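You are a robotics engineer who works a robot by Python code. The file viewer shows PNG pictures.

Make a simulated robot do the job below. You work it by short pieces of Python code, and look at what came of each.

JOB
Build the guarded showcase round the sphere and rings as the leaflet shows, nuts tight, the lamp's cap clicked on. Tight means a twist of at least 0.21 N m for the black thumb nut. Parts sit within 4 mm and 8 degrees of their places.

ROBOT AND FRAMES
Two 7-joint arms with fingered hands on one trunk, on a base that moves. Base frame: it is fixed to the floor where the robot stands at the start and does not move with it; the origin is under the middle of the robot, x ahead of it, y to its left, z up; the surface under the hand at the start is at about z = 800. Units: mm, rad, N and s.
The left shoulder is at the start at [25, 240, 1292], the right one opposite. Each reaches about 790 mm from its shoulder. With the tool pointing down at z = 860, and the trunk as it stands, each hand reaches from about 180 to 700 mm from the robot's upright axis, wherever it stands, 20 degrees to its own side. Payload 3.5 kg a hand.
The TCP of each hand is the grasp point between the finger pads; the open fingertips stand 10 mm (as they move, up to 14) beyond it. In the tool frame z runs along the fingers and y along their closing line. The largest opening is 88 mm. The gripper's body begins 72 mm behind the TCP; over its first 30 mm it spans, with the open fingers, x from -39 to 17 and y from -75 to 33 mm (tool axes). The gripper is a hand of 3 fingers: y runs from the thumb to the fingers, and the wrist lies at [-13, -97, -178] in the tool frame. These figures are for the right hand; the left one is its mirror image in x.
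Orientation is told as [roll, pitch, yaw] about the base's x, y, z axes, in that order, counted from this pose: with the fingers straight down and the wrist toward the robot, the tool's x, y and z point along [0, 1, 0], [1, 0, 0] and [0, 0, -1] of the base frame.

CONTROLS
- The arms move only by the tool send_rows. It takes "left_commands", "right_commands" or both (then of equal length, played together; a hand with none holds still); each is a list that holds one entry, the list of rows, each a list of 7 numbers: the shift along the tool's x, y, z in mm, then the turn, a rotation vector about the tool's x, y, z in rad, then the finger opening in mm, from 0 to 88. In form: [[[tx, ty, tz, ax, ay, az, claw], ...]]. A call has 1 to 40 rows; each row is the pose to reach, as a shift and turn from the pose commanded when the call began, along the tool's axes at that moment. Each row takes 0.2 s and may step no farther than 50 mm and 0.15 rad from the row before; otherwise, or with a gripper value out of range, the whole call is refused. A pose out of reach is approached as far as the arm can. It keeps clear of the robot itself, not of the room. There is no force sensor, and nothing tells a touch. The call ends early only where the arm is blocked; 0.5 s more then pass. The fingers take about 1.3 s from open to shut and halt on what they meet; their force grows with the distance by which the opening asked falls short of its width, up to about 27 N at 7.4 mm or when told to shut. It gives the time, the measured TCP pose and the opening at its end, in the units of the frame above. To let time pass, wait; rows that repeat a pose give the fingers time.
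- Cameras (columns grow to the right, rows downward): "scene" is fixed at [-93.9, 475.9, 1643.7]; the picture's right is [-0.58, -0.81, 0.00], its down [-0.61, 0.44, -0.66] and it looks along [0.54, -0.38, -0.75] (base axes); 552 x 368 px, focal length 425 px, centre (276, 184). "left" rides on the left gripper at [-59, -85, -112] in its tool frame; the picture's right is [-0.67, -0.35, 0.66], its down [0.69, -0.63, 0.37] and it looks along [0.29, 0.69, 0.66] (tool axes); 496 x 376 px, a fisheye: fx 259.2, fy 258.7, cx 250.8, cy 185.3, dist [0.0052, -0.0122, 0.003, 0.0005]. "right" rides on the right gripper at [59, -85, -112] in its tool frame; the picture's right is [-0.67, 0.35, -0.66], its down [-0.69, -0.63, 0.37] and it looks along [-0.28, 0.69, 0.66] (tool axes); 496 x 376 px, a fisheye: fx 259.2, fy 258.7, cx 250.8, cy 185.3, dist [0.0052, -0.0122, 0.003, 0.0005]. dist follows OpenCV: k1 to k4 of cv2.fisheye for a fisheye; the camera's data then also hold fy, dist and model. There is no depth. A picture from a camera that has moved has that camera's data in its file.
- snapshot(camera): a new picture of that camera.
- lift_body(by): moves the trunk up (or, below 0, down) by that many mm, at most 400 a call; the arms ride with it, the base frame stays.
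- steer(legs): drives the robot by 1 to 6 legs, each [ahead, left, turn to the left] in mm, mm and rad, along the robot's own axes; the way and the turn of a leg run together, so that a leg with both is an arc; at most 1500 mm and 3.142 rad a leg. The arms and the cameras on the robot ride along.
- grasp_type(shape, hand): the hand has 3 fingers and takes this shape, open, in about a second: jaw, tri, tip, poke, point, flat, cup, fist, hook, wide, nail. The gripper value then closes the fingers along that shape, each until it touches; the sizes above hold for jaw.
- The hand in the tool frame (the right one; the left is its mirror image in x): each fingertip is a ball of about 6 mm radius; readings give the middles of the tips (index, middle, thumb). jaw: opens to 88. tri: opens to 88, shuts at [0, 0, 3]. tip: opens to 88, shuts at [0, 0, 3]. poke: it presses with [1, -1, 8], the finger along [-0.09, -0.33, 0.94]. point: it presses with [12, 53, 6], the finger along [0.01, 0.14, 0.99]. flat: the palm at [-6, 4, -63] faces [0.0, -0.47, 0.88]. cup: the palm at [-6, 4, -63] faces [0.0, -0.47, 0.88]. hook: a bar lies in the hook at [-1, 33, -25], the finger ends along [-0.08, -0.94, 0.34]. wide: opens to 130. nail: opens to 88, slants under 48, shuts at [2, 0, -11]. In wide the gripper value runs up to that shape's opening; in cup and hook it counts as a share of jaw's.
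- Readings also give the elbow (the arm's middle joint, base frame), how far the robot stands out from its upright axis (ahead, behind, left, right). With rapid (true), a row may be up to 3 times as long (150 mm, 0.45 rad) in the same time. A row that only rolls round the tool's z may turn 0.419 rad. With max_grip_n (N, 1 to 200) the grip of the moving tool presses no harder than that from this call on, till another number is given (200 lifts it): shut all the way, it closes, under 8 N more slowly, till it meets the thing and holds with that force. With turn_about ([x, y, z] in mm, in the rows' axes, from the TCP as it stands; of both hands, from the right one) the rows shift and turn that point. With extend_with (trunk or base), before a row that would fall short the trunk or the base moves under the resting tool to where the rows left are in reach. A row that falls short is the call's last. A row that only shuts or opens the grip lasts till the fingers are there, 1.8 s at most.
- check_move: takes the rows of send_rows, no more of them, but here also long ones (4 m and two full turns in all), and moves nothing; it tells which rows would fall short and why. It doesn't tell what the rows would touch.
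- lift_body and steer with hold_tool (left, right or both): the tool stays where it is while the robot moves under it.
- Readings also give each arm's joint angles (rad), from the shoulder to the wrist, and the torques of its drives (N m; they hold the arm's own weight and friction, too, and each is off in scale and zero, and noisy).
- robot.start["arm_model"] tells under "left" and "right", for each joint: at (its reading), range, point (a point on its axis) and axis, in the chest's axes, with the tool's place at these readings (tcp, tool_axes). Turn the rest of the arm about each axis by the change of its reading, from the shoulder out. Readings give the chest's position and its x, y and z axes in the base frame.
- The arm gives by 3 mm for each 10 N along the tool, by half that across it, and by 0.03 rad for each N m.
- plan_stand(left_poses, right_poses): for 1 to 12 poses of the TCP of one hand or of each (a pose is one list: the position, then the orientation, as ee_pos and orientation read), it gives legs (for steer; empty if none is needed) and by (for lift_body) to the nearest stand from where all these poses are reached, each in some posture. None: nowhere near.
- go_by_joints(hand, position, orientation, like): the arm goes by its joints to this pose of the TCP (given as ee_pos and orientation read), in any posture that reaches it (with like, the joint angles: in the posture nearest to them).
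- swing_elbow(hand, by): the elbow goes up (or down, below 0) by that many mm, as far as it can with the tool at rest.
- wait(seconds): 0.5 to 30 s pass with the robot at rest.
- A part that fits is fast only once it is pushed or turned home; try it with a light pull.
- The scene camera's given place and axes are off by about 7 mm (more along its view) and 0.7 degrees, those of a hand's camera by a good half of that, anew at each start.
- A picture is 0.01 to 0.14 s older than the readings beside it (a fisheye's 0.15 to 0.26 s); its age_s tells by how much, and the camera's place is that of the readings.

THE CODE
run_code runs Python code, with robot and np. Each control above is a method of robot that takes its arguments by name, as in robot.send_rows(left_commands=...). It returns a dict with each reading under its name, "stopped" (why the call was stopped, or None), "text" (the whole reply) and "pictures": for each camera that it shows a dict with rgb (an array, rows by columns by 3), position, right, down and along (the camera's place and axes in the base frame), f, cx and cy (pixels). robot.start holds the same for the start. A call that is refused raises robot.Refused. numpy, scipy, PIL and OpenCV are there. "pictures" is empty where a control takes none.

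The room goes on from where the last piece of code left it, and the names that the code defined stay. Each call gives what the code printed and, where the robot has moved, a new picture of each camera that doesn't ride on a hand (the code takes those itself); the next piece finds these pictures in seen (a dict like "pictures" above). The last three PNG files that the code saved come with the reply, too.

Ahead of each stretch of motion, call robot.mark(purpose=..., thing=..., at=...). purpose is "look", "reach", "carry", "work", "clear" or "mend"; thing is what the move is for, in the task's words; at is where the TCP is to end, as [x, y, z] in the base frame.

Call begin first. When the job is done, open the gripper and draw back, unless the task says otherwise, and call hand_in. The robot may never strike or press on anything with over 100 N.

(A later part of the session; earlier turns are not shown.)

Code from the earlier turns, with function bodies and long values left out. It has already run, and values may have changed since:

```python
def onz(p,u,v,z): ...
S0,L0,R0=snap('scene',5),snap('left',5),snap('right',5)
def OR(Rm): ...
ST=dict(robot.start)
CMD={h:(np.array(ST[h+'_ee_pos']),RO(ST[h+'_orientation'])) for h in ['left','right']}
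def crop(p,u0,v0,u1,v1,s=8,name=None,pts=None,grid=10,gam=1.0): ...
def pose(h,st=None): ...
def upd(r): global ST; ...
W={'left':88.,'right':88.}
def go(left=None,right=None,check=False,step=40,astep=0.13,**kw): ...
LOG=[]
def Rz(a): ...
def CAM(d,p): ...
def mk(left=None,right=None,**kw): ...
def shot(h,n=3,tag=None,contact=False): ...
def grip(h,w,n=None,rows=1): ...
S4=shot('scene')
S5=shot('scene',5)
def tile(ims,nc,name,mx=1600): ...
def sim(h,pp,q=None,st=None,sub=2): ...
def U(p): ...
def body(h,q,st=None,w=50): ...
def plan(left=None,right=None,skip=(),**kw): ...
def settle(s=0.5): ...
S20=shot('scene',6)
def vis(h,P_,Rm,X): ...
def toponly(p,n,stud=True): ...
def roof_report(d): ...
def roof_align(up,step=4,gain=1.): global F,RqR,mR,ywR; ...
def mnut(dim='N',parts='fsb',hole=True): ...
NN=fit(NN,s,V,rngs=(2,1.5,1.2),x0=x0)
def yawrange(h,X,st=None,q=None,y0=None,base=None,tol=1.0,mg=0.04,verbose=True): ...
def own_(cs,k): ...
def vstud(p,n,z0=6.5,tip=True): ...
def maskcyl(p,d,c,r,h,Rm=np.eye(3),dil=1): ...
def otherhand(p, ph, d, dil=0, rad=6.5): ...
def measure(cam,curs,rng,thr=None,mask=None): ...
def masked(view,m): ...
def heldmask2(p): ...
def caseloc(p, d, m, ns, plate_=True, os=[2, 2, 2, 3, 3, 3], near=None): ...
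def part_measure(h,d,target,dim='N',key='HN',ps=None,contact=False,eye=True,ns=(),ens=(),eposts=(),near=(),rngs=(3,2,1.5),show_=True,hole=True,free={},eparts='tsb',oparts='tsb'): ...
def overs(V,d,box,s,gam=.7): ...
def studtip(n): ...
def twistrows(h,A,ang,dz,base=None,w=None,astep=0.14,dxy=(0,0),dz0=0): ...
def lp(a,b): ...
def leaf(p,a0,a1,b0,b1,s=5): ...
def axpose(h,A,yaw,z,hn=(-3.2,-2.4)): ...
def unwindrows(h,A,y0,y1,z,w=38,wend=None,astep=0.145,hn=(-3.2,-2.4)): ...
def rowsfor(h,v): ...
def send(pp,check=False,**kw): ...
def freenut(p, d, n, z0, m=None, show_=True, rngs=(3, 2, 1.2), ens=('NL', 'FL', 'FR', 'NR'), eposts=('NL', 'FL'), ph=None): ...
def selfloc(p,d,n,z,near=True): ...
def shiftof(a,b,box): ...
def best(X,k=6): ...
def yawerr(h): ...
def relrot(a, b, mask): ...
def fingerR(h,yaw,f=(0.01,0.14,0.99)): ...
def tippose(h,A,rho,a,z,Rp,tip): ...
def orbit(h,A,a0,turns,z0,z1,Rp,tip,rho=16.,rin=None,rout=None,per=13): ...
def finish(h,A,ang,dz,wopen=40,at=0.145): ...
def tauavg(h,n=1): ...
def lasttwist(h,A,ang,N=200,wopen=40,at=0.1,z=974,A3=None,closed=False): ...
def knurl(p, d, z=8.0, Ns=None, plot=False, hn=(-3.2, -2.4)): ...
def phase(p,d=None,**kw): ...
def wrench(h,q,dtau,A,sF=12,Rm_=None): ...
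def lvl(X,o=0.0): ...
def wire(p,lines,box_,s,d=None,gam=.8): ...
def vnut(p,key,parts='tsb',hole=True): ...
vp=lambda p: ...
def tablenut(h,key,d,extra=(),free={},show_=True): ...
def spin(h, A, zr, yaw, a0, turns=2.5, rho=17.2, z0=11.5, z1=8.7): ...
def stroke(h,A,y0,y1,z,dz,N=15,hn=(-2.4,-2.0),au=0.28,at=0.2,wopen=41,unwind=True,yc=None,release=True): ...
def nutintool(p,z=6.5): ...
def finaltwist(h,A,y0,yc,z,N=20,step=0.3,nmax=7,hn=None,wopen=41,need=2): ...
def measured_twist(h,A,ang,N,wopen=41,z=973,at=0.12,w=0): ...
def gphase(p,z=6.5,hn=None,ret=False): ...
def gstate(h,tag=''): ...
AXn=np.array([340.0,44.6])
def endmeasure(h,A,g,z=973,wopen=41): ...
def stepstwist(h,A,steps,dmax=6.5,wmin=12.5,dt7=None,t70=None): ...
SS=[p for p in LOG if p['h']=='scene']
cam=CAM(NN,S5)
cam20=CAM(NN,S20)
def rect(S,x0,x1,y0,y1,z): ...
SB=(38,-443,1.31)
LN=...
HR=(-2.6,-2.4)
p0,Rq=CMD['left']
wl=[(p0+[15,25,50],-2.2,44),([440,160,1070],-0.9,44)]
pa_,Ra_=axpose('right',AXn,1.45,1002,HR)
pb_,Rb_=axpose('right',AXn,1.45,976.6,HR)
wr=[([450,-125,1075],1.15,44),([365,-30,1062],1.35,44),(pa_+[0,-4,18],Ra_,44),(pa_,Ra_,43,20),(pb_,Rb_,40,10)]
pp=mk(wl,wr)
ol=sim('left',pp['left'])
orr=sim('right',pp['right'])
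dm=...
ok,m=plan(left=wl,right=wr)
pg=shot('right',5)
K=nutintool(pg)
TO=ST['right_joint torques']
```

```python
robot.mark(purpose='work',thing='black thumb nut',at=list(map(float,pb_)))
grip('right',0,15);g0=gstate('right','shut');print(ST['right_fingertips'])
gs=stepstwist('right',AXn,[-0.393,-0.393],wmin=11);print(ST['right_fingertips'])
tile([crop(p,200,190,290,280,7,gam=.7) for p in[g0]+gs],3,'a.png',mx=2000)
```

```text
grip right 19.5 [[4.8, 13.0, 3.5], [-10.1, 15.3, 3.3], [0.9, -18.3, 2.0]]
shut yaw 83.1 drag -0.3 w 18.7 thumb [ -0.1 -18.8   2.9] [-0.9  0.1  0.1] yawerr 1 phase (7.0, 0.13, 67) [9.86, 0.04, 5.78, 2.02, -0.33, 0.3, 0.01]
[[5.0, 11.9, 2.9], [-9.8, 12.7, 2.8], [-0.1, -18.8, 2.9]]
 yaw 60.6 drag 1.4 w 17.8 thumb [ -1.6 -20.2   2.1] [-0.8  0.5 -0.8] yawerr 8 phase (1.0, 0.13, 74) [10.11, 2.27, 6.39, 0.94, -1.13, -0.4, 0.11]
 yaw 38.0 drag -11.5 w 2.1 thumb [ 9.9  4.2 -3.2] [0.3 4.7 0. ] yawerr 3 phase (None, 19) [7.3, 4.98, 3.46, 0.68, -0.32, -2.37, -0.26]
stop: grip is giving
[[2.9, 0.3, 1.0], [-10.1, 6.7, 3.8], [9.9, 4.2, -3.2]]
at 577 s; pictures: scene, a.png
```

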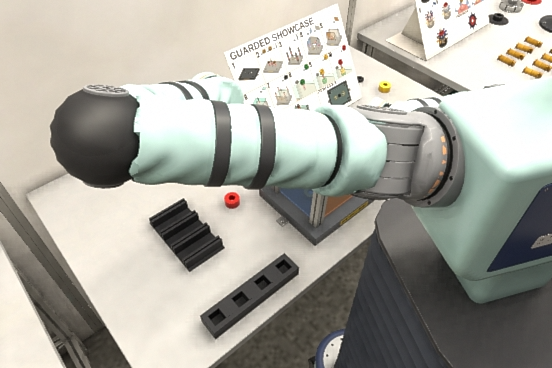

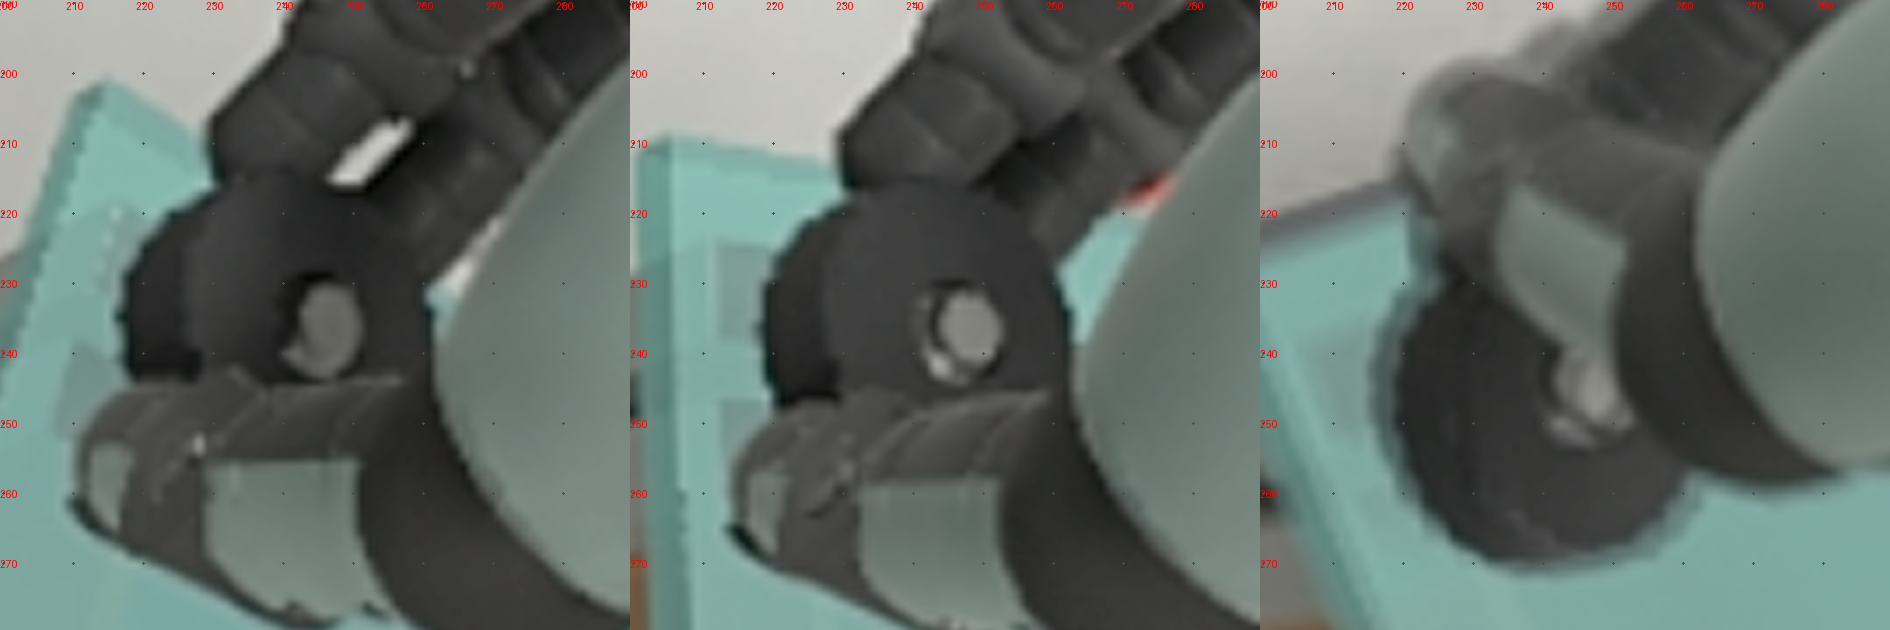

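```python
q2=ST['right_joint angles'];t1=np.array(gs[0]['st']['right_joint torques']);q1=gs[0]['st']['right_joint angles']
p0,Rq=CMD['right']
robot.mark(purpose='mend',thing='black thumb nut',at=list(map(float,p0+Rq@[0,0,-28])))
send({'right':[(p0+Rq@[7,9,-0.5],Rq,0.),(p0+Rq@[11,13,-5],Rq,0.),(p0+Rq@[11,13,-17],Rq,0.),(p0+Rq@[9,10,-25],Rq,10.)]})
send({'right':[(p0+Rq@[4,5,-28],Rq,44.),(p0+Rq@[0,0,-28],Rq,44.),(p0+Rq@[0,0,-28],Rq,44.)]},max_grip_n=200);t2=tauavg('right',3)
print(ST['right_fingertips'],ST['right_width'],t2,TO)
pg=shot('right',6);f,K=knurl(pg,NN,z=35);print(K,round(float(np.degrees(np.angle(f(24))/24)),1),round(abs(f(24)),2))
wrench('right',q1,t1-(t2+np.array([9.7,-0.1,5.15,2.77,0.03,0.36,0.1]))/2,np.r_[AXn,973])
tile([crop(pg,0,0,496,376,2,grid=0),crop(pg,165,195,255,285,8,gam=.7)],2,'a.png',mx=1984)
```

```text
[[4.1, -3.9, -6.2], [-10.1, 27.9, 3.2], [9.2, 4.7, -6.4]] 23.8 [ 8.84 -0.61  5.13  2.68 -0.25  0.09  0.1 ] [9.46, -0.01, 5.35, 2.8, 0.07, 0.35, 0.1]
[-1.88 -3.14 35.91] 0.6 0.13
  hand pushes with [ 4.59 -2.43  0.2   0.   -0.   -0.24] ± [0.6  0.06]
at 582 s; pictures: scene, a.png
```

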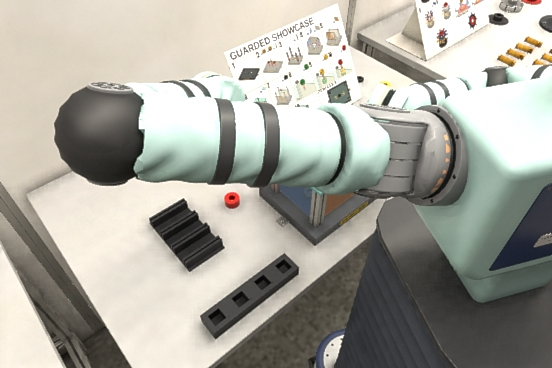

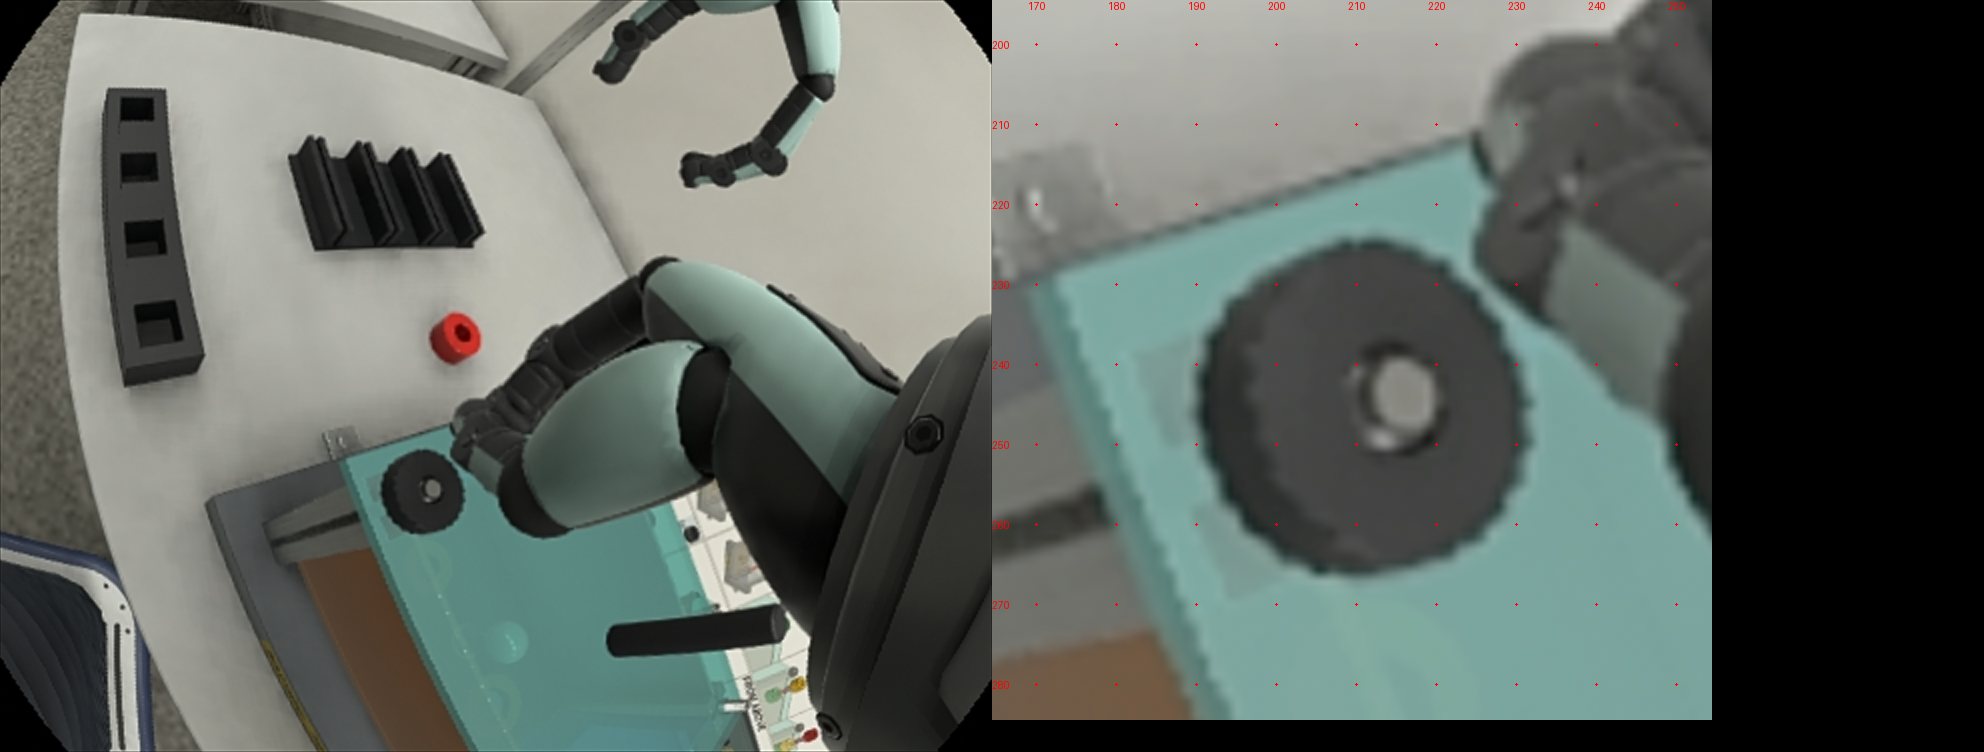

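```python
grip('right',75,200);settle();print(ST['right_fingertips'],ST['right_width'])
if ST['right_fingertips'][2][1]>-20:
    upd(robot.grasp_type(shape='flat',hand='right'));print(ST['right_fingertips'])
    upd(robot.grasp_type(shape='jaw',hand='right'));W['right']=88;print(ST['right_fingertips'])
pg=shot('right',2);crop(pg,0,0,496,376,2,name='a.png',grid=0)
```

```text
grip right 28.0 [[3.9, -2.4, -4.3], [-8.8, 42.3, 2.6], [9.3, 5.1, -4.1]]
[[3.9, -2.4, -4.3], [-8.8, 42.3, 2.6], [9.3, 5.1, -4.1]] 28.0
[[10.5, 79.8, -18.5], [-9.5, 85.3, -14.4], [40.9, 42.4, -37.4]]
[[5.9, 48.5, 2.6], [-9.0, 52.9, 2.9], [9.8, -42.1, 4.0]]
at 592 s; pictures: scene, a.png
```

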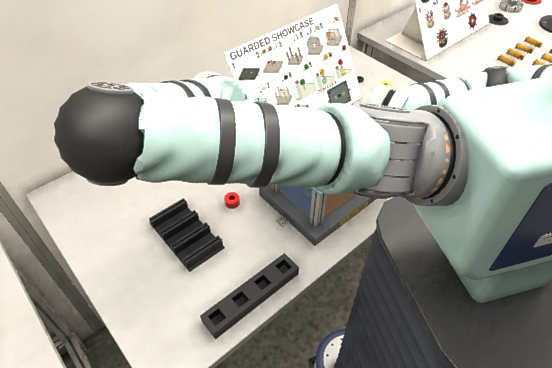

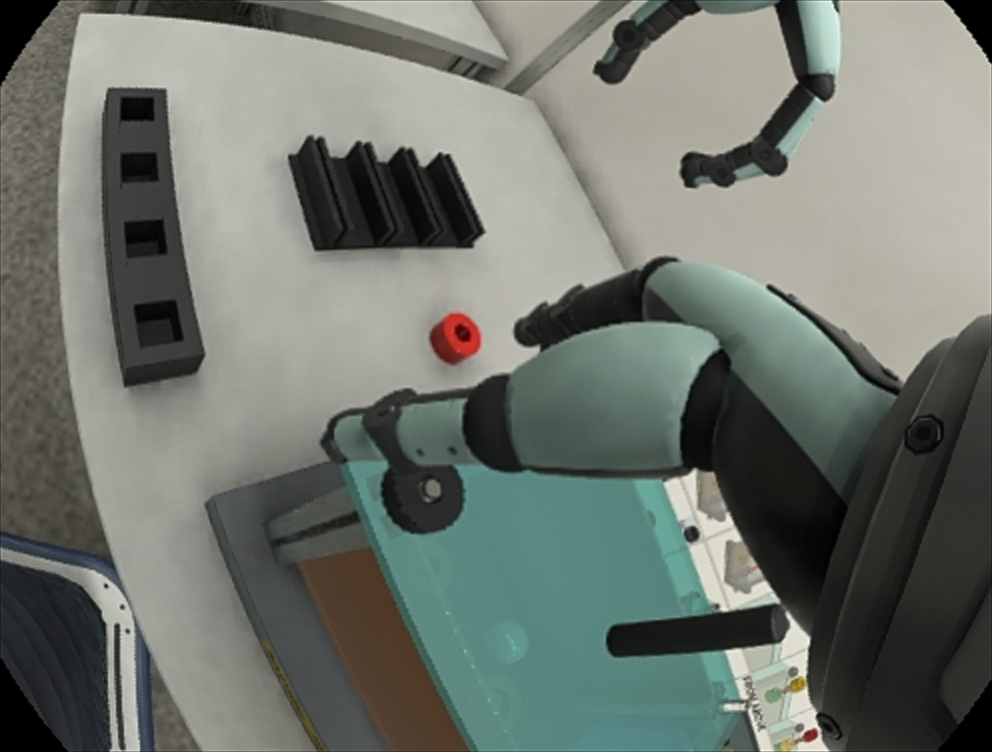

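```python
HR=(-1.0,-2.2)
pa_,Ra_=axpose('right',AXn,1.2,998,HR);pb_,Rb_=axpose('right',AXn,1.5,976.8,HR)
robot.mark(purpose='reach',thing='black thumb nut',at=list(map(float,pb_)))
go(right=[(pa_,Ra_,46),(pb_+[0,0,6],Rb_,40,10),(pb_,Rb_,38,8)]);settle();print(ST['right_fingertips']);TO=tauavg('right',2)
robot.mark(purpose='work',thing='black thumb nut',at=list(map(float,pb_)))
grip('right',15,22);g0=gstate('right','shut');print(ST['right_fingertips']);settle();print(ST['right_fingertips'],ST['right_width'],np.round(pose('right')[0]-CMD['right'][0],1))
wrench('right',ST['right_joint angles'],np.array(ST['right_joint torques'])-TO,np.r_[AXn,973])
crop(g0,200,190,290,280,7,name='a.png',gam=.7)
```

```text
t 594.3
right cmd [339.16  46.87 976.8 ] [0.  0.  1.5] read-cmd [0.54 0.83 1.2 ] [0. 1. 1.] fk-cmd [-0.9   0.9   1.33] w 35.5 
   elb [229.5, -316.6, 1155.3] q [1.133, 0.059, -1.267, 1.524, 1.553, -1.175, 0.028] tau [9.63, -0.35, 5.46, 2.4, 0.06, 0.33, 0.09]
[[5.4, 24.1, 2.4], [-8.0, 25.3, 3.5], [0.0, -25.9, 3.0]]
grip right 19.8 [[4.1, 15.5, 3.7], [-8.4, 13.1, 2.3], [0.2, -19.6, 3.0]]
shut yaw 85.9 drag -0.4 w 19.6 thumb [  0.2 -19.6   3. ] [0.  0.4 0.7] yawerr -1 phase (1.1, 0.15, 95) [10.02, -1.17, 5.86, 3.22, 0.2, 0.92, 0.08]
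[[5.2, 15.0, 3.5], [-9.7, 13.7, 2.1], [0.2, -19.6, 3.0]]
[[6.1, 14.6, 3.5], [-8.8, 13.3, 3.2], [-0.1, -17.8, 1.6]] 19.6 [-0.3  0.4  0.8]
  hand pushes with [ 1.15  3.37  0.13 -0.01  0.01  0.  ] ± [0.48 0.06]
at 598 s; pictures: scene, a.png
```

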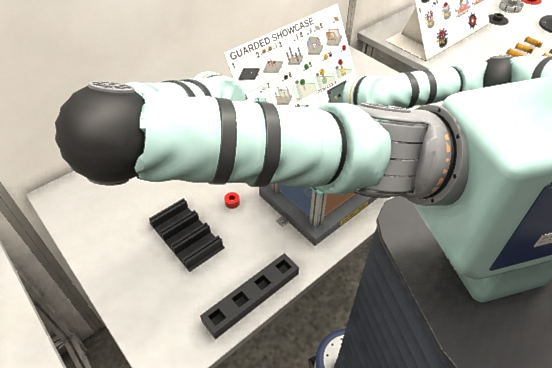

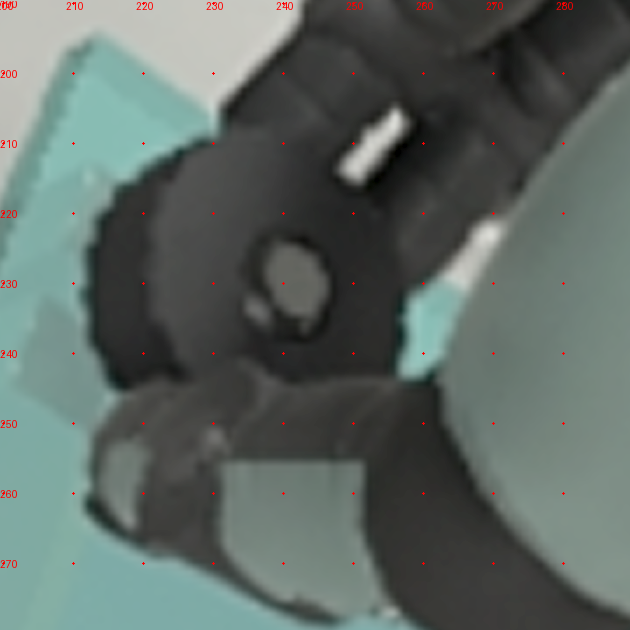

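```python
gs=stepstwist('right',AXn,[-0.393,-0.393],wmin=11);print(ST['right_fingertips'])
for g in gs:wrench('right',g['st']['right_joint angles'],np.array(g['st']['right_joint torques'])-(TO+(t2-TO)*(1.5-OR(g['cmd'][1])[2])/0.84),np.r_[AXn,973])
tile([crop(p,200,190,290,280,7,gam=.7) for p in[g0]+gs],3,'a.png',mx=2000)
```

```text
yaw 63.4 drag 2.5 w 18.9 thumb [ -1.9 -19.3   1.9] [-0.8  0.3  1.2] yawerr 4 phase (-0.9, 0.13, 95) [9.98, -1.07, 6.09, 2.85, -0.36, 0.66, 0.25]
 yaw 40.9 drag -4.8 w 19.7 thumb [  4.5 -14.1   2.2] [-2.4  2.7  0.6] yawerr 2 phase (None, 0) [9.39, 4.23, 5.45, 0.11, -1.5, -1.79, -0.14]
[[4.6, 11.3, 1.6], [-9.1, 15.7, 3.3], [4.5, -14.1, 2.2]]
  hand pushes with [ 1.7   2.78  0.72  0.   -0.01 -0.19] ± [0.59 0.06]
  hand pushes with [ 4.45 -8.38 -0.39 -0.06 -0.04 -0.11] ± [0.7  0.06]
at 601 s; pictures: scene, a.png
```

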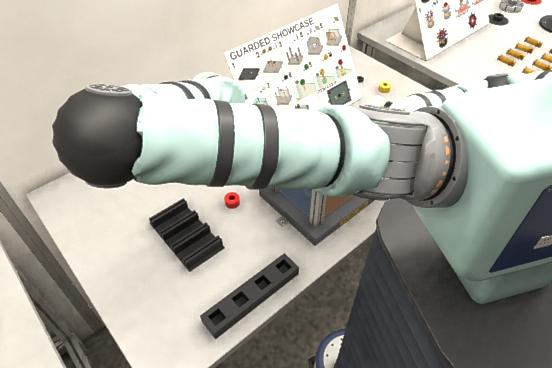

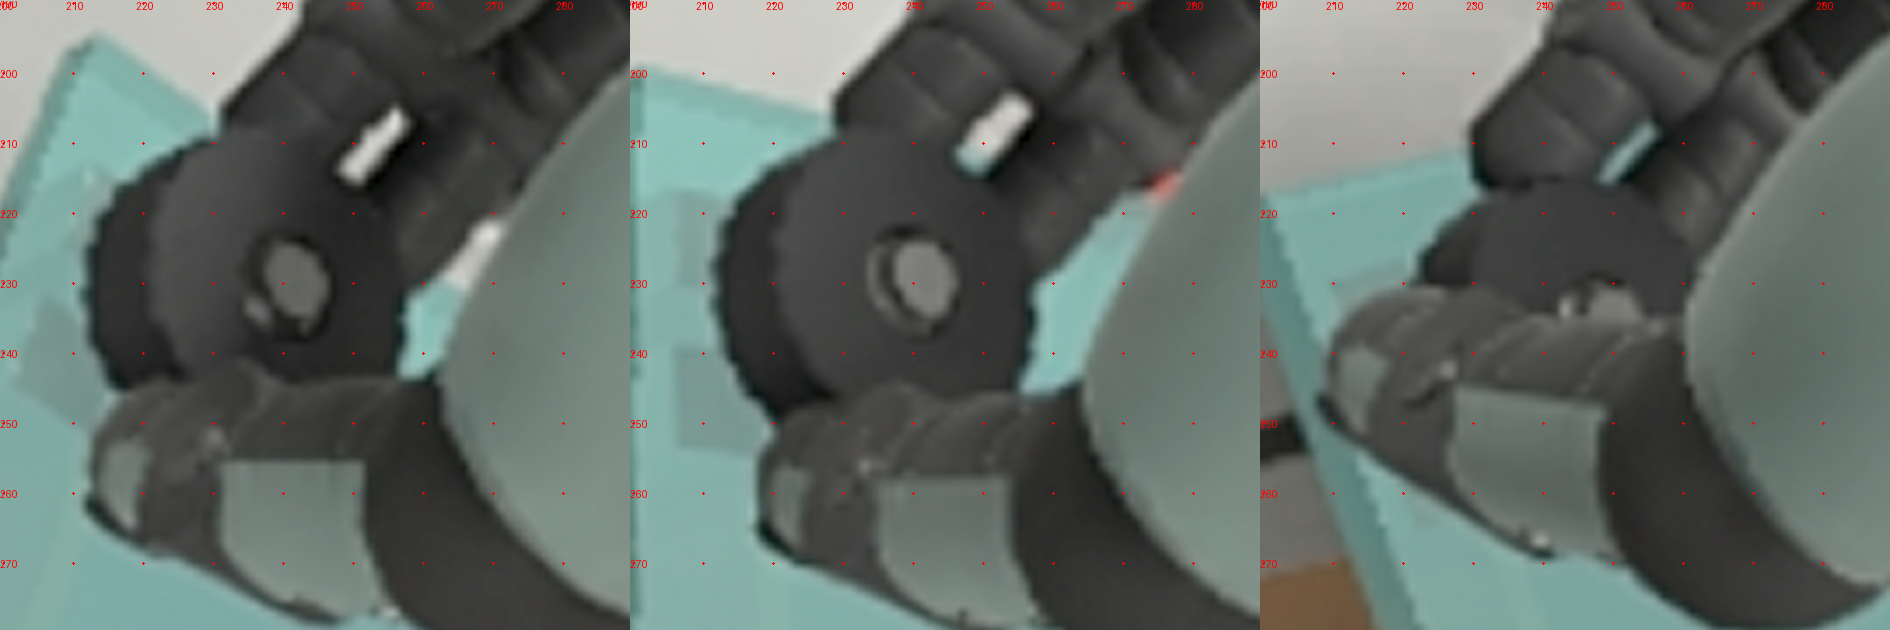

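```python
import inspect
print(ST['right_width'],ST['right_fingertips'],CMD['right'][0],OR(CMD['right'][1]))
p=shot('right',1,contact=True)
from PIL import Image
Image.fromarray(p['rgb'].astype('uint8')).resize((992,752),Image.LANCZOS).save('a.png')
```

```text
19.7 [[4.6, 11.3, 1.6], [-9.1, 15.7, 3.3], [4.5, -14.1, 2.2]] [341.01  46.8  976.8 ] [0.   0.   0.71]
at 601 s; pictures: a.png
```

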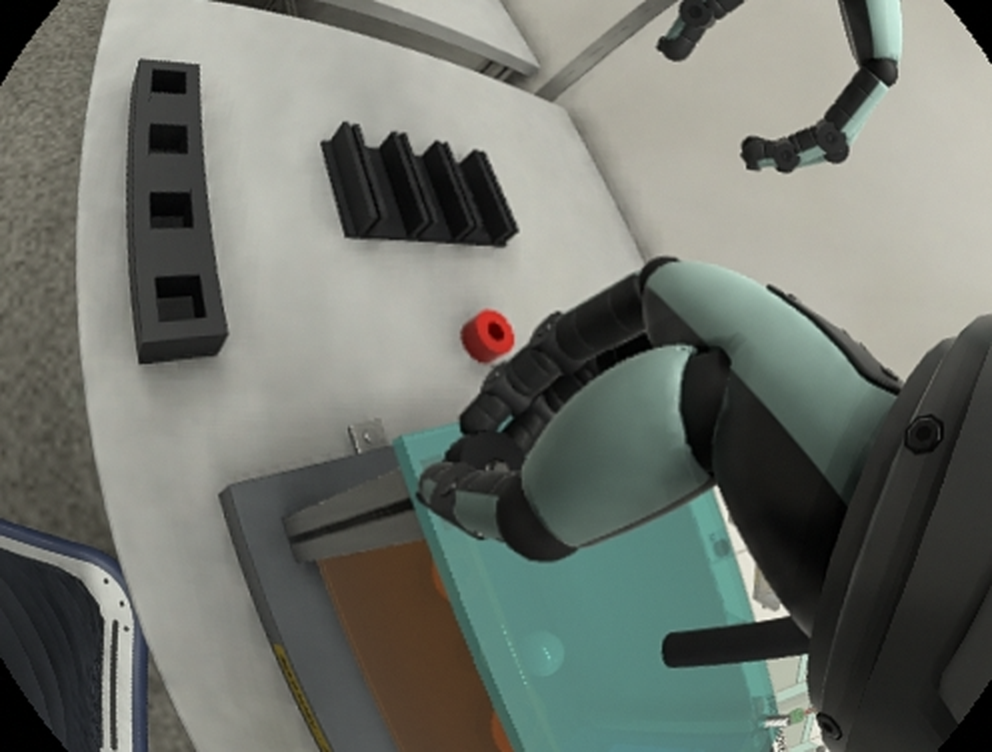

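```python
robot.mark(purpose='work',thing='near-left thumb nut',at=[341,46.8,976.8])
tq=tauavg('right',1);q=ST['right_joint angles']
grip('right',41,200);settle();print(ST['right_fingertips'],pose('right')[0]-CMD['right'][0])
wrench('right',q,tq-np.array(ST['right_joint torques']),np.r_[AXn[:2],970])
pb=shot('right',5);print(phase(pb))
crop(pb,200,190,300,280,8,'a.png',grid=0,gam=.6)
```

```text
grip right 41.4 [[4.7, 26.6, 3.9], [-8.3, 26.7, 3.6], [-0.2, -27.9, 2.1]]
[[4.7, 26.6, 3.9], [-8.3, 26.7, 3.6], [0.7, -27.6, 3.1]] [-0.21  0.3   2.1 ]
  hand pushes with [ 4.66 -8.62 -1.07 -0.05 -0.02 -0.11] ± [0.69 0.06]
(-2.7, 0.14)
at 604 s; pictures: scene, a.png
```

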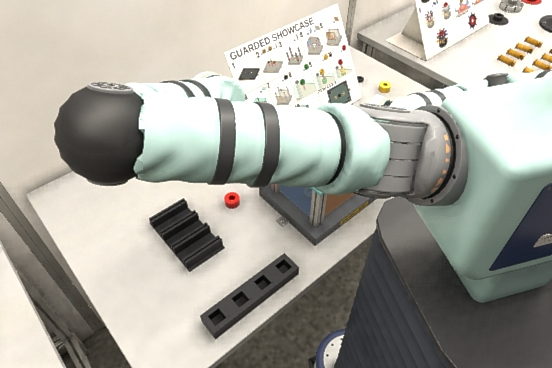

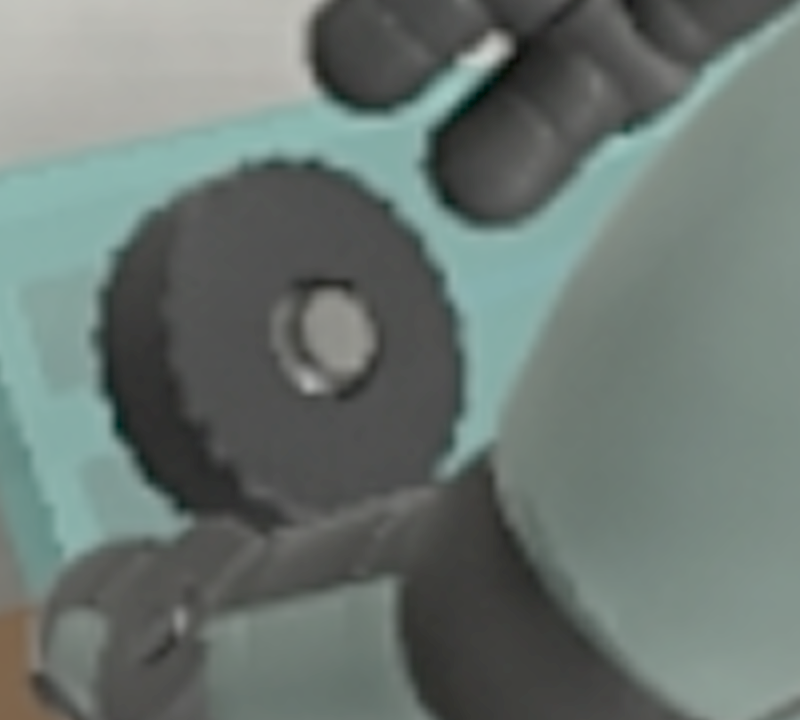

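```python
for p in LOG[-75:]:
    if p['h']=='scene' or 'st' not in p: continue
    h=p['h'];s=p['st'];tp=np.array(s[h+'_fingertips']);sx=1 if h=='right' else -1
    c=p['cmd'];A=np.array([340,44.6]) if c[0][0]<400 else np.array([479,57.5])
    nt=p['Rt'].T@(np.r_[A,973]-p['tcp'])
    print(p['id'],h[0],round(s['t'],0) if 't' in s else '', 'NL' if c[0][0]<400 else 'FL','yaw',round(np.degrees(OR(c[1])[2])),'w',s[h+'_width'],'tips',tp.ravel().tolist(),'nut',np.round(nt,1),'dp',np.round(p['tcp']-c[0],1),'t7',s[h+'_joint torques'][4:])
```

```text
0.16, 0.06]
304 l 444.0 FL yaw -14 w 43.5 tips [-4.5, 27.2, 2.4, 9.1, 28.0, 3.4, 0.3, -28.9, 2.8] nut [-151.1 -180.  -120.7] dp [0.3 0.2 0.2] t7 [0.13, 0.29, -0.2]
305 l 446.0 FL yaw -14 w 24.1 tips [-5.1, 14.9, 3.8, 8.2, 17.4, 2.2, 0.8, -18.2, 1.7] nut [-149.3 -179.9 -163.3] dp [ 1.1 -0.3 -0.5] t7 [0.15, 0.3, -0.26]
306 l 450.0 FL yaw -6 w 20.0 tips [-4.1, 12.8, 3.2, 10.4, 16.6, 2.7, 0.5, -17.4, 1.7] nut [ 3.4 -0.9 23. ] dp [-0.8  0.4  0.2] t7 [-0.1, -0.11, -0.21]
307 r 450.0 FL yaw 60 w 44.4 tips [5.1, 28.0, 2.8, -8.9, 27.3, 3.1, -0.8, -29.2, 1.7] nut [145.2 134.6  85.2] dp [1.4 1.4 0.2] t7 [0.15, 0.37, 0.1]
308 l 451.0 FL yaw -6 w 20.0 tips [-4.1, 12.8, 3.2, 10.4, 16.6, 2.7, 0.5, -17.4, 1.7] nut [ 4.4 -0.7 21.3] dp [ 0.4 -0.2  2. ] t7 [-0.07, -0.14, -0.24]
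309 r 451.0 FL yaw 60 w 44.4 tips [5.1, 28.0, 2.8, -8.9, 27.3, 3.1, -0.8, -29.2, 1.7] nut [145.1 134.5  85.3] dp [1.4 1.5 0.3] t7 [0.17, 0.36, 0.03]
310 l 452.0 FL yaw -6 w 20.4 tips [-4.1, 12.8, 3.2, 8.7, 16.5, 3.5, 0.5, -17.4, 1.7] nut [ 4.1 -0.4 10.9] dp [-0.2  0.2  0.6] t7 [0.02, -0.21, -0.16]
311 r 452.0 FL yaw 60 w 44.4 tips [5.1, 28.0, 2.8, -8.9, 27.3, 3.1, -0.8, -29.2, 1.7] nut [145.2 134.6  85.2] dp [1.5 1.4 0.2] t7 [0.24, 0.37, 0.09]
312 r 458.0 FL yaw 60 w 44.4 tips [5.1, 28.0, 2.8, -8.9, 27.3, 3.1, -0.8, -29.2, 1.7] nut [145.2 134.7  85.2] dp [1.4 1.3 0.2] t7 [0.15, 0.35, 0.08]
313 l 458.0 FL yaw -126 w 40.8 tips [-5.5, 26.8, 3.2, 8.6, 26.9, 2.8, 0.1, -26.4, 1.7] nut [ 5.9 -0.3  5.4] dp [-0.5 -0.2  0.8] t7 [0.44, 0.06, -0.22]
314 r 470.0 FL yaw 60 w 44.4 tips [5.1, 28.0, 2.8, -8.9, 27.3, 3.1, -0.8, -29.2, 1.7] nut [145.1 134.7  85.3] dp [1.3 1.4 0.3] t7 [0.2, 0.37, 0.08]
315 l 470.0 FL yaw -92 w 0.1 tips [-11.6, 52.5, 0.2, 8.1, -5.0, -47.6, -15.0, 26.4, -22.1] nut [-0.1 30.6  5.4] dp [-0.9  0.3  0. ] t7 [0.35, 0.1, -0.25]
316 r 477.0 FL yaw 60 w 44.4 tips [5.1, 28.0, 2.8, -8.9, 27.3, 3.1, -0.8, -29.2, 1.7] nut [145.  134.8  85.3] dp [1.2 1.3 0.3] t7 [0.18, 0.38, 0.06]
317 l 477.0 FL yaw -92 w 0.1 tips [-10.9, 53.0, -0.3, 8.1, -5.0, -47.6, -15.0, 26.4, -22.1] nut [-5.8 78.7 -1. ] dp [-0.5  0.1  0.6] t7 [0.31, 0.17, -0.2]
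318 l 488.0 FL yaw 119 w 19.1 tips [-5.0, 10.9, 2.9, 8.6, 16.2, 3.4, -0.2, -16.8, 2.0] nut [ 3.6 -0.7  4.1] dp [ 1.7 -0.9  0.3] t7 [0.83, 0.25, -0.35]
319 l 490.0 FL yaw 119 w 40.9 tips [-4.9, 26.4, 3.0, 9.2, 25.6, 2.8, 0.0, -28.3, 1.9] nut [ 2.6 -2.2  4.4] dp [ 0.1 -0.1  0.6] t7 [0.23, -0.14, -0.23]
320 r 490.0 FL yaw 60 w 44.4 tips [5.1, 28.0, 2.8, -8.9, 27.3, 3.1, -0.8, -29.2, 1.7] nut [145.3 134.8  85.2] dp [1.4 1.2 0.2] t7 [0.14, 0.39, 0.06]
321 l 502.0 FL yaw 119 w 41.3 tips [-5.3, 26.3, 2.9, 9.6, 26.3, 2.6, 0.4, -27.3, 1.3] nut [ 3.1 -2.4  2.7] dp [ 0.4  0.3 -0.1] t7 [0.2, -0.13, -0.2]
322 l 505.0 FL yaw -97 w 41.4 tips [-5.3, 26.3, 2.9, 9.0, 27.3, 3.3, 0.4, -27.3, 1.3] nut [ 0.4 -2.   2.4] dp [-0.9 -0.2  0.8] t7 [0.23, 0.03, -0.28]
323 l 513.0 FL yaw -132 w 41.7 tips [-4.2, 26.1, 4.0, 8.6, 26.5, 3.2, 0.0, -26.8, 3.2] nut [ 0.3 -1.6  1.7] dp [-0.6  0.9  0.1] t7 [0.18, -0.01, -0.28]
324 l 518.0 FL yaw -124 w 17.6 tips [-4.0, 13.3, 2.8, 8.9, 11.7, 2.4, -2.6, -18.6, 3.3] nut [ 0.  -2.7  4.1] dp [ 0.3 -1.   0.9] t7 [0.23, -0.38, -0.3]
325 l 521.0 FL yaw -124 w 40.3 tips [-5.9, 25.5, 4.0, 8.5, 26.7, 3.9, -0.7, -27.7, 3.2] nut [ 0.7 -2.   3.9] dp [ 0.1 -0.1  0.7] t7 [0.46, 0.12, -0.23]
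326 l 527.0 FL yaw -97 w 14.7 tips [-3.0, 11.5, 3.3, 10.2, 9.7, 2.8, -3.6, -16.8, 2.4] nut [ 1.2 -2.   2.8] dp [-0.4  0.2 -0.2] t7 [0.11, -0.16, -0.51]
327 l 529.0 FL yaw -120 w 12.7 tips [-4.4, 11.7, 2.0, 10.1, 10.2, 4.3, -3.9, -17.7, 3.2] nut [ 3.  -2.2  3.7] dp [-2.   0.9  0.7] t7 [-0.27, 0.07, -0.63]
328 l 532.0 FL yaw -120 w 41.7 tips [-4.9, 27.1, 3.0, 8.9, 26.9, 3.0, 0.1, -27.1, 1.4] nut [ 1.4 -0.2  2.7] dp [ 0.4  1.8 -0.3] t7 [0.39, 0.1, -0.18]
329 r 532.0 FL yaw 60 w 44.4 tips [5.1, 28.0, 2.8, -8.9, 27.3, 3.1, -0.8, -29.2, 1.7] nut [144.9 135.2  85.2] dp [0.9 1.1 0.1] t7 [0.2, 0.36, 0.07]
330 l 535.0 NL yaw -132 w 42.4 tips [-4.9, 27.1, 3.0, 8.9, 26.9, 3.0, -0.7, -26.4, 1.1] nut [ 2.4 -2.3  1.8] dp [-1.1  0.9 -0.7] t7 [0.22, 0.09, -0.27]
331 l 538.0 NL yaw -172 w 5.9 tips [-2.9, 1.4, -0.5, 8.8, 6.4, 2.1, -10.1, 5.7, -4.1] nut [ 6.2 -4.1  3.1] dp [-2.6  4.9  0.2] t7 [-0.77, 1.65, -0.64]
332 l 542.0 NL yaw -172 w 44.5 tips [-5.4, 26.0, 4.1, 9.2, 27.5, 3.5, -6.0, -16.1, 1.2] nut [ 10.4 -12.    6.1] dp [-11.1   7.8   3.2] t7 [-2.29, 2.52, -1.62]
333 l 542.0 NL yaw -172 w 44.5 tips [-5.4, 26.0, 4.1, 9.2, 27.5, 3.5, -6.0, -16.1, 1.2] nut [ 10.4 -12.    6.1] dp [-11.1   7.8   3.2] t7 [-2.29, 2.52, -1.62]
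334 r 542.0 FL yaw 60 w 44.4 tips [5.1, 28.0, 2.8, -8.9, 27.3, 3.1, -0.8, -29.2, 1.7] nut [140.8 133.8  86.7] dp [-2.   4.3  2.8] t7 [0.11, 0.4, 0.16]
335 l 544.0 NL yaw -172 w 41.2 tips [-5.4, 26.0, 4.1, 9.2, 27.5, 3.5, 0.1, -27.6, 3.1] nut [ 26.8 -13.1   5.1] dp [-1.   0.7  0.2] t7 [0.5, -0.03, -0.21]
336 r 544.0 FL yaw 60 w 44.4 tips [5.1, 28.0, 2.8, -8.9, 27.3, 3.1, -0.8, -29.2, 1.7] nut [144.5 134.6  84.6] dp [ 1.   1.8 -0.5] t7 [0.27, 0.34, 0.06]
337 l 546.0 NL yaw -143 w 42.4 tips [-5.2, 26.5, 2.7, 9.1, 28.4, 3.2, 0.1, -27.8, 3.5] nut [-0.7 -1.3 25.7] dp [ 0.7  0.8 -0.3] t7 [0.4, 0.11, -0.26]
338 l 549.0 NL yaw -132 w 12.0 tips [-4.9, 11.2, 4.0, 10.3, 10.9, 3.3, -2.1, -18.8, 3.1] nut [-0.5 -3.7  4.4] dp [-1.4 -0.8  1.5] t7 [0.1, -0.13, -0.26]
339 l 551.0 NL yaw -154 w 9.1 tips [-4.9, 10.0, 2.2, 10.5, 8.0, 4.1, -3.7, -14.6, 3.1] nut [ 0.1 -3.2  4.3] dp [-1.4  0.6  1.4] t7 [0.27, 0.08, -0.24]
340 l 555.0 NL yaw -126 w 11.2 tips [-6.6, 10.3, 4.4, 10.5, 9.9, 4.2, -1.1, -19.8, 3.4] nut [ 3.7 -5.2  3.3] dp [-3.3 -1.3  1.6] t7 [-0.55, -0.11, -0.35]
341 l 558.0 NL yaw -149 w 1.1 tips [-5.9, 3.2, 4.0, 10.3, 11.8, 5.1, -6.6, -9.3, 2.6] nut [ 7.1 -3.2  3.5] dp [-3.6  4.   0.6] t7 [-0.5, 1.24, -0.63]
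342 l 562.0 NL yaw -149 w 2.4 tips [-3.9, -6.6, -0.6, 9.8, 7.8, 3.6, -12.1, 3.3, -2.0] nut [ 6.7 -4.2  3.3] dp [-4.2  3.2  0.5] t7 [-0.72, 1.47, -0.55]
343 r 562.0 FL yaw 60 w 44.4 tips [5.1, 28.0, 2.8, -8.9, 27.3, 3.1, -0.8, -29.2, 1.7] nut [143.5 134.5  86.7] dp [-0.6  2.1  2. ] t7 [0.18, 0.36, 0.09]
344 l 566.0 NL yaw -149 w 43.9 tips [-5.0, 28.3, 3.0, 9.4, 28.3, 3.5, 1.1, -28.9, 2.2] nut [ 4.1 -3.2 29.3] dp [-1.9  1.5 -1.6] t7 [0.41, 0.15, -0.22]
345 r 566.0 FL yaw 60 w 44.4 tips [5.1, 28.0, 2.8, -8.9, 27.3, 3.1, -0.8, -29.2, 1.7] nut [144.9 134.1  85.2] dp [1.1 1.9 0.3] t7 [0.1, 0.32, 0.1]
346 r 570.0 NL yaw 83 w 40.9 tips [5.7, 26.1, 3.1, -8.7, 26.5, 3.4, 0.1, -28.0, 1.7] nut [-3.8 -3.   3.9] dp [-1.1  0.7  0.3] t7 [0.07, 0.35, 0.1]
347 r 572.0 NL yaw 83 w 18.7 tips [5.0, 11.9, 2.9, -9.8, 12.7, 2.8, -0.1, -18.8, 2.9] nut [-3.5 -2.4  3.7] dp [-0.9  0.1  0.1] t7 [-0.33, 0.3, 0.01]
348 r 574.0 NL yaw 61 w 17.8 tips [5.1, 11.1, 2.4, -9.6, 14.2, 2.8, -1.6, -20.2, 2.1] nut [-3.6 -2.5  2.8] dp [-0.8  0.5 -0.8] t7 [-1.13, -0.4, 0.11]
349 r 576.0 NL yaw 38 w 2.1 tips [2.9, 0.3, 1.0, -10.1, 6.7, 3.8, 9.9, 4.2, -3.2] nut [-6.1 -5.6  3.5] dp [0.3 4.7 0. ] t7 [-0.32, -2.37, -0.26]
350 r 581.0 NL yaw 38 w 23.8 tips [4.1, -3.9, -6.2, -10.1, 27.9, 3.2, 9.2, 4.7, -6.4] nut [-2.1 -3.5 32.5] dp [1.2 0.2 0.9] t7 [-0.23, 0.11, 0.08]
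351 r 592.0 NL yaw 38 w 82.7 tips [5.9, 48.5, 2.6, -9.0, 52.9, 2.9, 9.8, -42.1, 4.0] nut [-2.1 -3.5 32.5] dp [1.2 0.2 0.9] t7 [-0.27, 0.05, 0.04]
352 r 597.0 NL yaw 86 w 19.6 tips [5.2, 15.0, 3.5, -9.7, 13.7, 2.1, 0.2, -19.6, 3.0] nut [-1.  -2.6  4.5] dp [0.  0.4 0.7] t7 [0.2, 0.92, 0.08]
353 r 600.0 NL yaw 63 w 18.9 tips [6.0, 14.7, 3.5, -8.8, 13.3, 3.2, -1.9, -19.3, 1.9] nut [-1.9 -2.1  5. ] dp [-0.8  0.3  1.2] t7 [-0.36, 0.66, 0.25]
354 r 602.0 NL yaw 41 w 19.7 tips [4.6, 11.3, 1.6, -9.1, 15.7, 3.3, 4.5, -14.1, 2.2] nut [-4.6 -2.2  4.4] dp [-2.4  2.7  0.6] t7 [-1.5, -1.79, -0.14]
355 r 602.0 NL yaw 41 w 19.7 tips [4.6, 11.3, 1.6, -9.1, 15.7, 3.3, 4.5, -14.1, 2.2] nut [-4.6 -2.2  4.4] dp [-2.4  2.7  0.6] t7 [-1.5, -1.79, -0.14]
356 r 604.0 NL yaw 41 w 40.9 tips [4.7, 26.6, 3.9, -8.3, 26.7, 3.6, 0.7, -27.6, 3.1] nut [-1.4 -2.2  5.9] dp [-0.2  0.3  2.1] t7 [-0.26, 0.16, 0.13]
at 604 s; pictures: none, as the robot has not moved
```

```python
robot.mark(purpose='work',thing='near-left thumb nut',at=[340,46,976.3])
hn=(0.9,-2.3)
rows=unwindrows('right',AXn,OR(CMD['right'][1])[2],1.5,976.2,w=41,astep=0.14,hn=hn)
print(send({'right':rows},True)[:100]);send({'right':rows})
print('nut in tool',np.round(pose('right')[1].T@(np.r_[AXn[:2],973]-pose('right')[0]),1),pose('right')[0])
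t_open=tauavg('right',1)
grip('right',11,19,rows=2)
g0=gstate('right')
print('nut in tool',np.round(pose('right')[1].T@(np.r_[AXn[:2],973]-pose('right')[0]),1),ST['right_fingertips'])
crop(g0,200,190,300,280,8,'a.png',grid=0,gam=.6)
```

```text
every row is in reach
right fingertips at the last pose, as now bent (base frame): [[338.0, 74.0, 97
nut in tool [ 1.  -2.6  5.5] [341.2  47.1 978.5]
grip right 14.8 [[6.0, 12.0, 3.6], [-9.3, 12.2, 2.9], [0.1, -15.6, 1.9]]
 yaw 85.9 drag 0.1 w 14.8 thumb [  0.2 -16.    2.9] [-0.3 -0.9 -0.4] yawerr -2 phase (-2.1, 0.14, 83) [10.72, 0.46, 5.52, 2.38, 0.05, 0.38, 0.08]
nut in tool [ 0.5 -1.5  2.9] [[6.0, 13.1, 4.0], [-9.3, 12.2, 2.9], [0.2, -16.0, 2.9]]
at 607 s; pictures: scene, a.png
```

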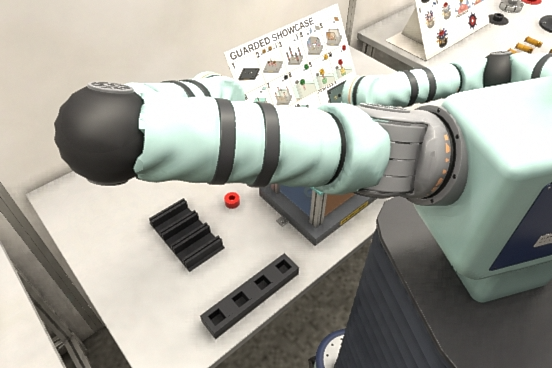

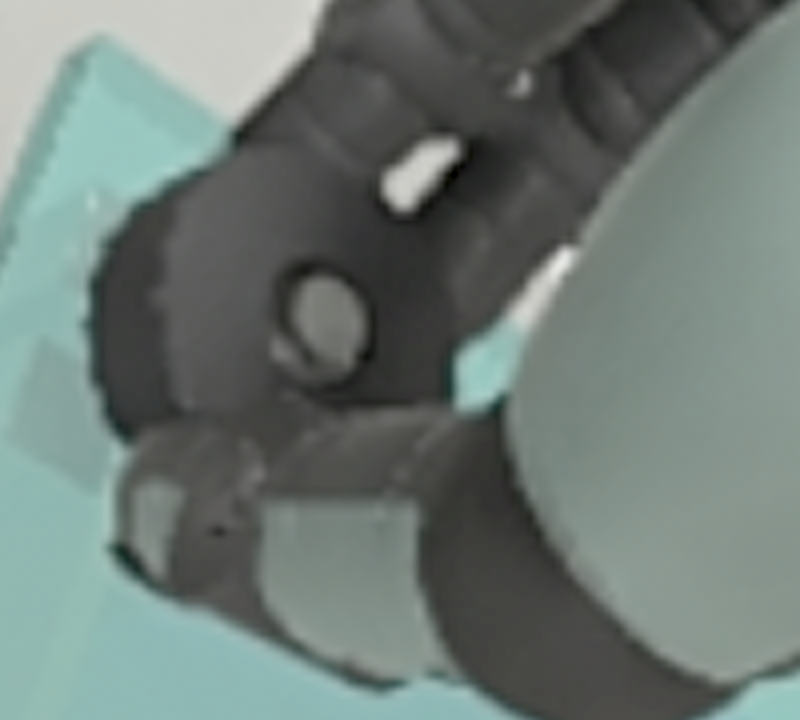

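```python
tg=np.array(ST['right_joint torques'])
send({'right':twistrows('right',AXn,-0.40,0,astep=0.13)})
g1=gstate('right')
print('nut in tool',np.round(pose('right')[1].T@(np.r_[AXn[:2],973]-pose('right')[0]),1),ST['right_fingertips'])
q=ST['right_joint angles'];t1=np.array(ST['right_joint torques'])
to=np.array(LOG[356]['st']['right_joint torques']);print(to,t_open,tg)
wrench('right',q,t1-(to+t_open)/2,np.r_[AXn[:2],973])
crop(g1,200,190,300,280,8,'a.png',grid=0,gam=.6)
```

```text
yaw 63.0 drag 3.5 w 14.6 thumb [ -3.4 -15.4   2.2] [ 0.6 -0.3  1.2] yawerr 5 phase (-2.2, 0.13, 96) [9.86, -0.68, 6.04, 2.6, 0.02, 0.67, 0.23]
nut in tool [ 1.4 -2.5  4.5] [[6.1, 12.5, 3.8], [-9.8, 11.7, 2.2], [-3.4, -15.4, 2.2]]
[ 8.79 -1.5   5.22  2.98 -0.26  0.16  0.13] [10.19 -0.23  5.22  2.52  0.07  0.3   0.09] [10.72  0.46  5.52  2.38  0.05  0.38  0.08]
  hand pushes with [ 0.2   1.3   1.12 -0.05  0.04 -0.1 ] ± [0.58 0.06]
at 609 s; pictures: scene, a.png
```

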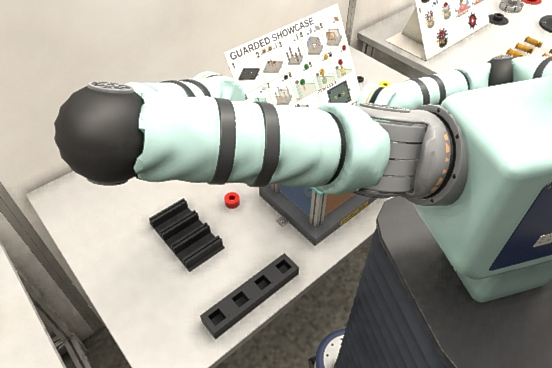

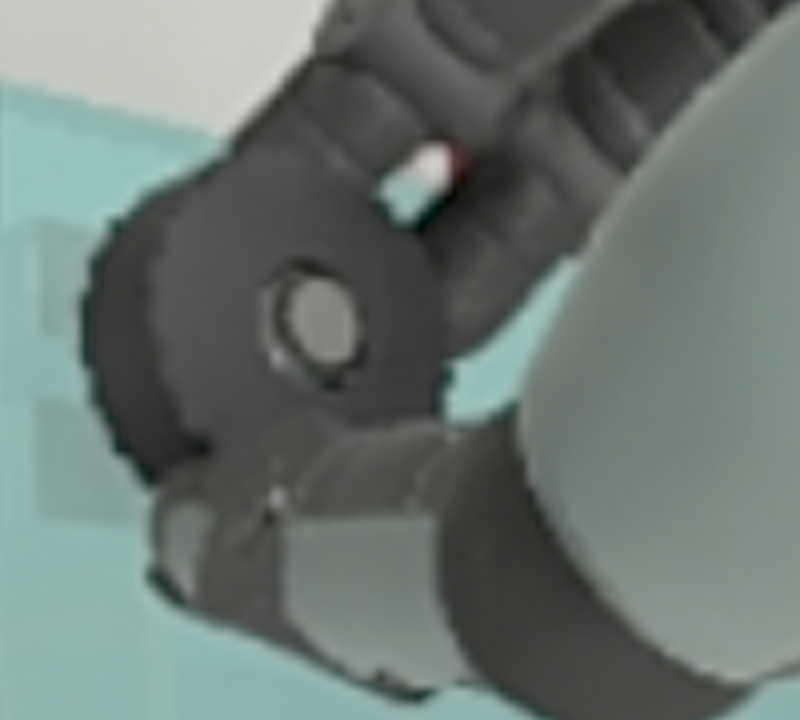

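```python
send({'right':twistrows('right',AXn,-0.20,0,astep=0.13)})
g2=gstate('right')
print('nut in tool',np.round(pose('right')[1].T@(np.r_[AXn[:2],973]-pose('right')[0]),1),ST['right_fingertips'])
q=ST['right_joint angles'];t2=np.array(ST['right_joint torques'])
wrench('right',q,t2-(to*.75+t_open*.25),np.r_[AXn[:2],973])
tile([crop(g,200,190,300,280,6,grid=0,gam=.6) for g in (g0,g1,g2)],3,'a.png')
```

```text
yaw 51.6 drag 3.6 w 14.9 thumb [ -3.3 -15.    2.4] [ 2.7 -1.4  0.5] yawerr 0 phase (None, 0) [8.41, -3.13, 4.55, 4.13, 0.54, 0.96, 0.33]
nut in tool [ 3.7 -3.1  3.8] [[5.7, 12.6, 4.0], [-9.1, 9.9, 2.5], [-3.3, -15.0, 2.4]]
  hand pushes with [-3.12  3.14 -0.62 -0.02  0.01 -0.07] ± [0.64 0.06]
at 611 s; pictures: scene, a.png
```

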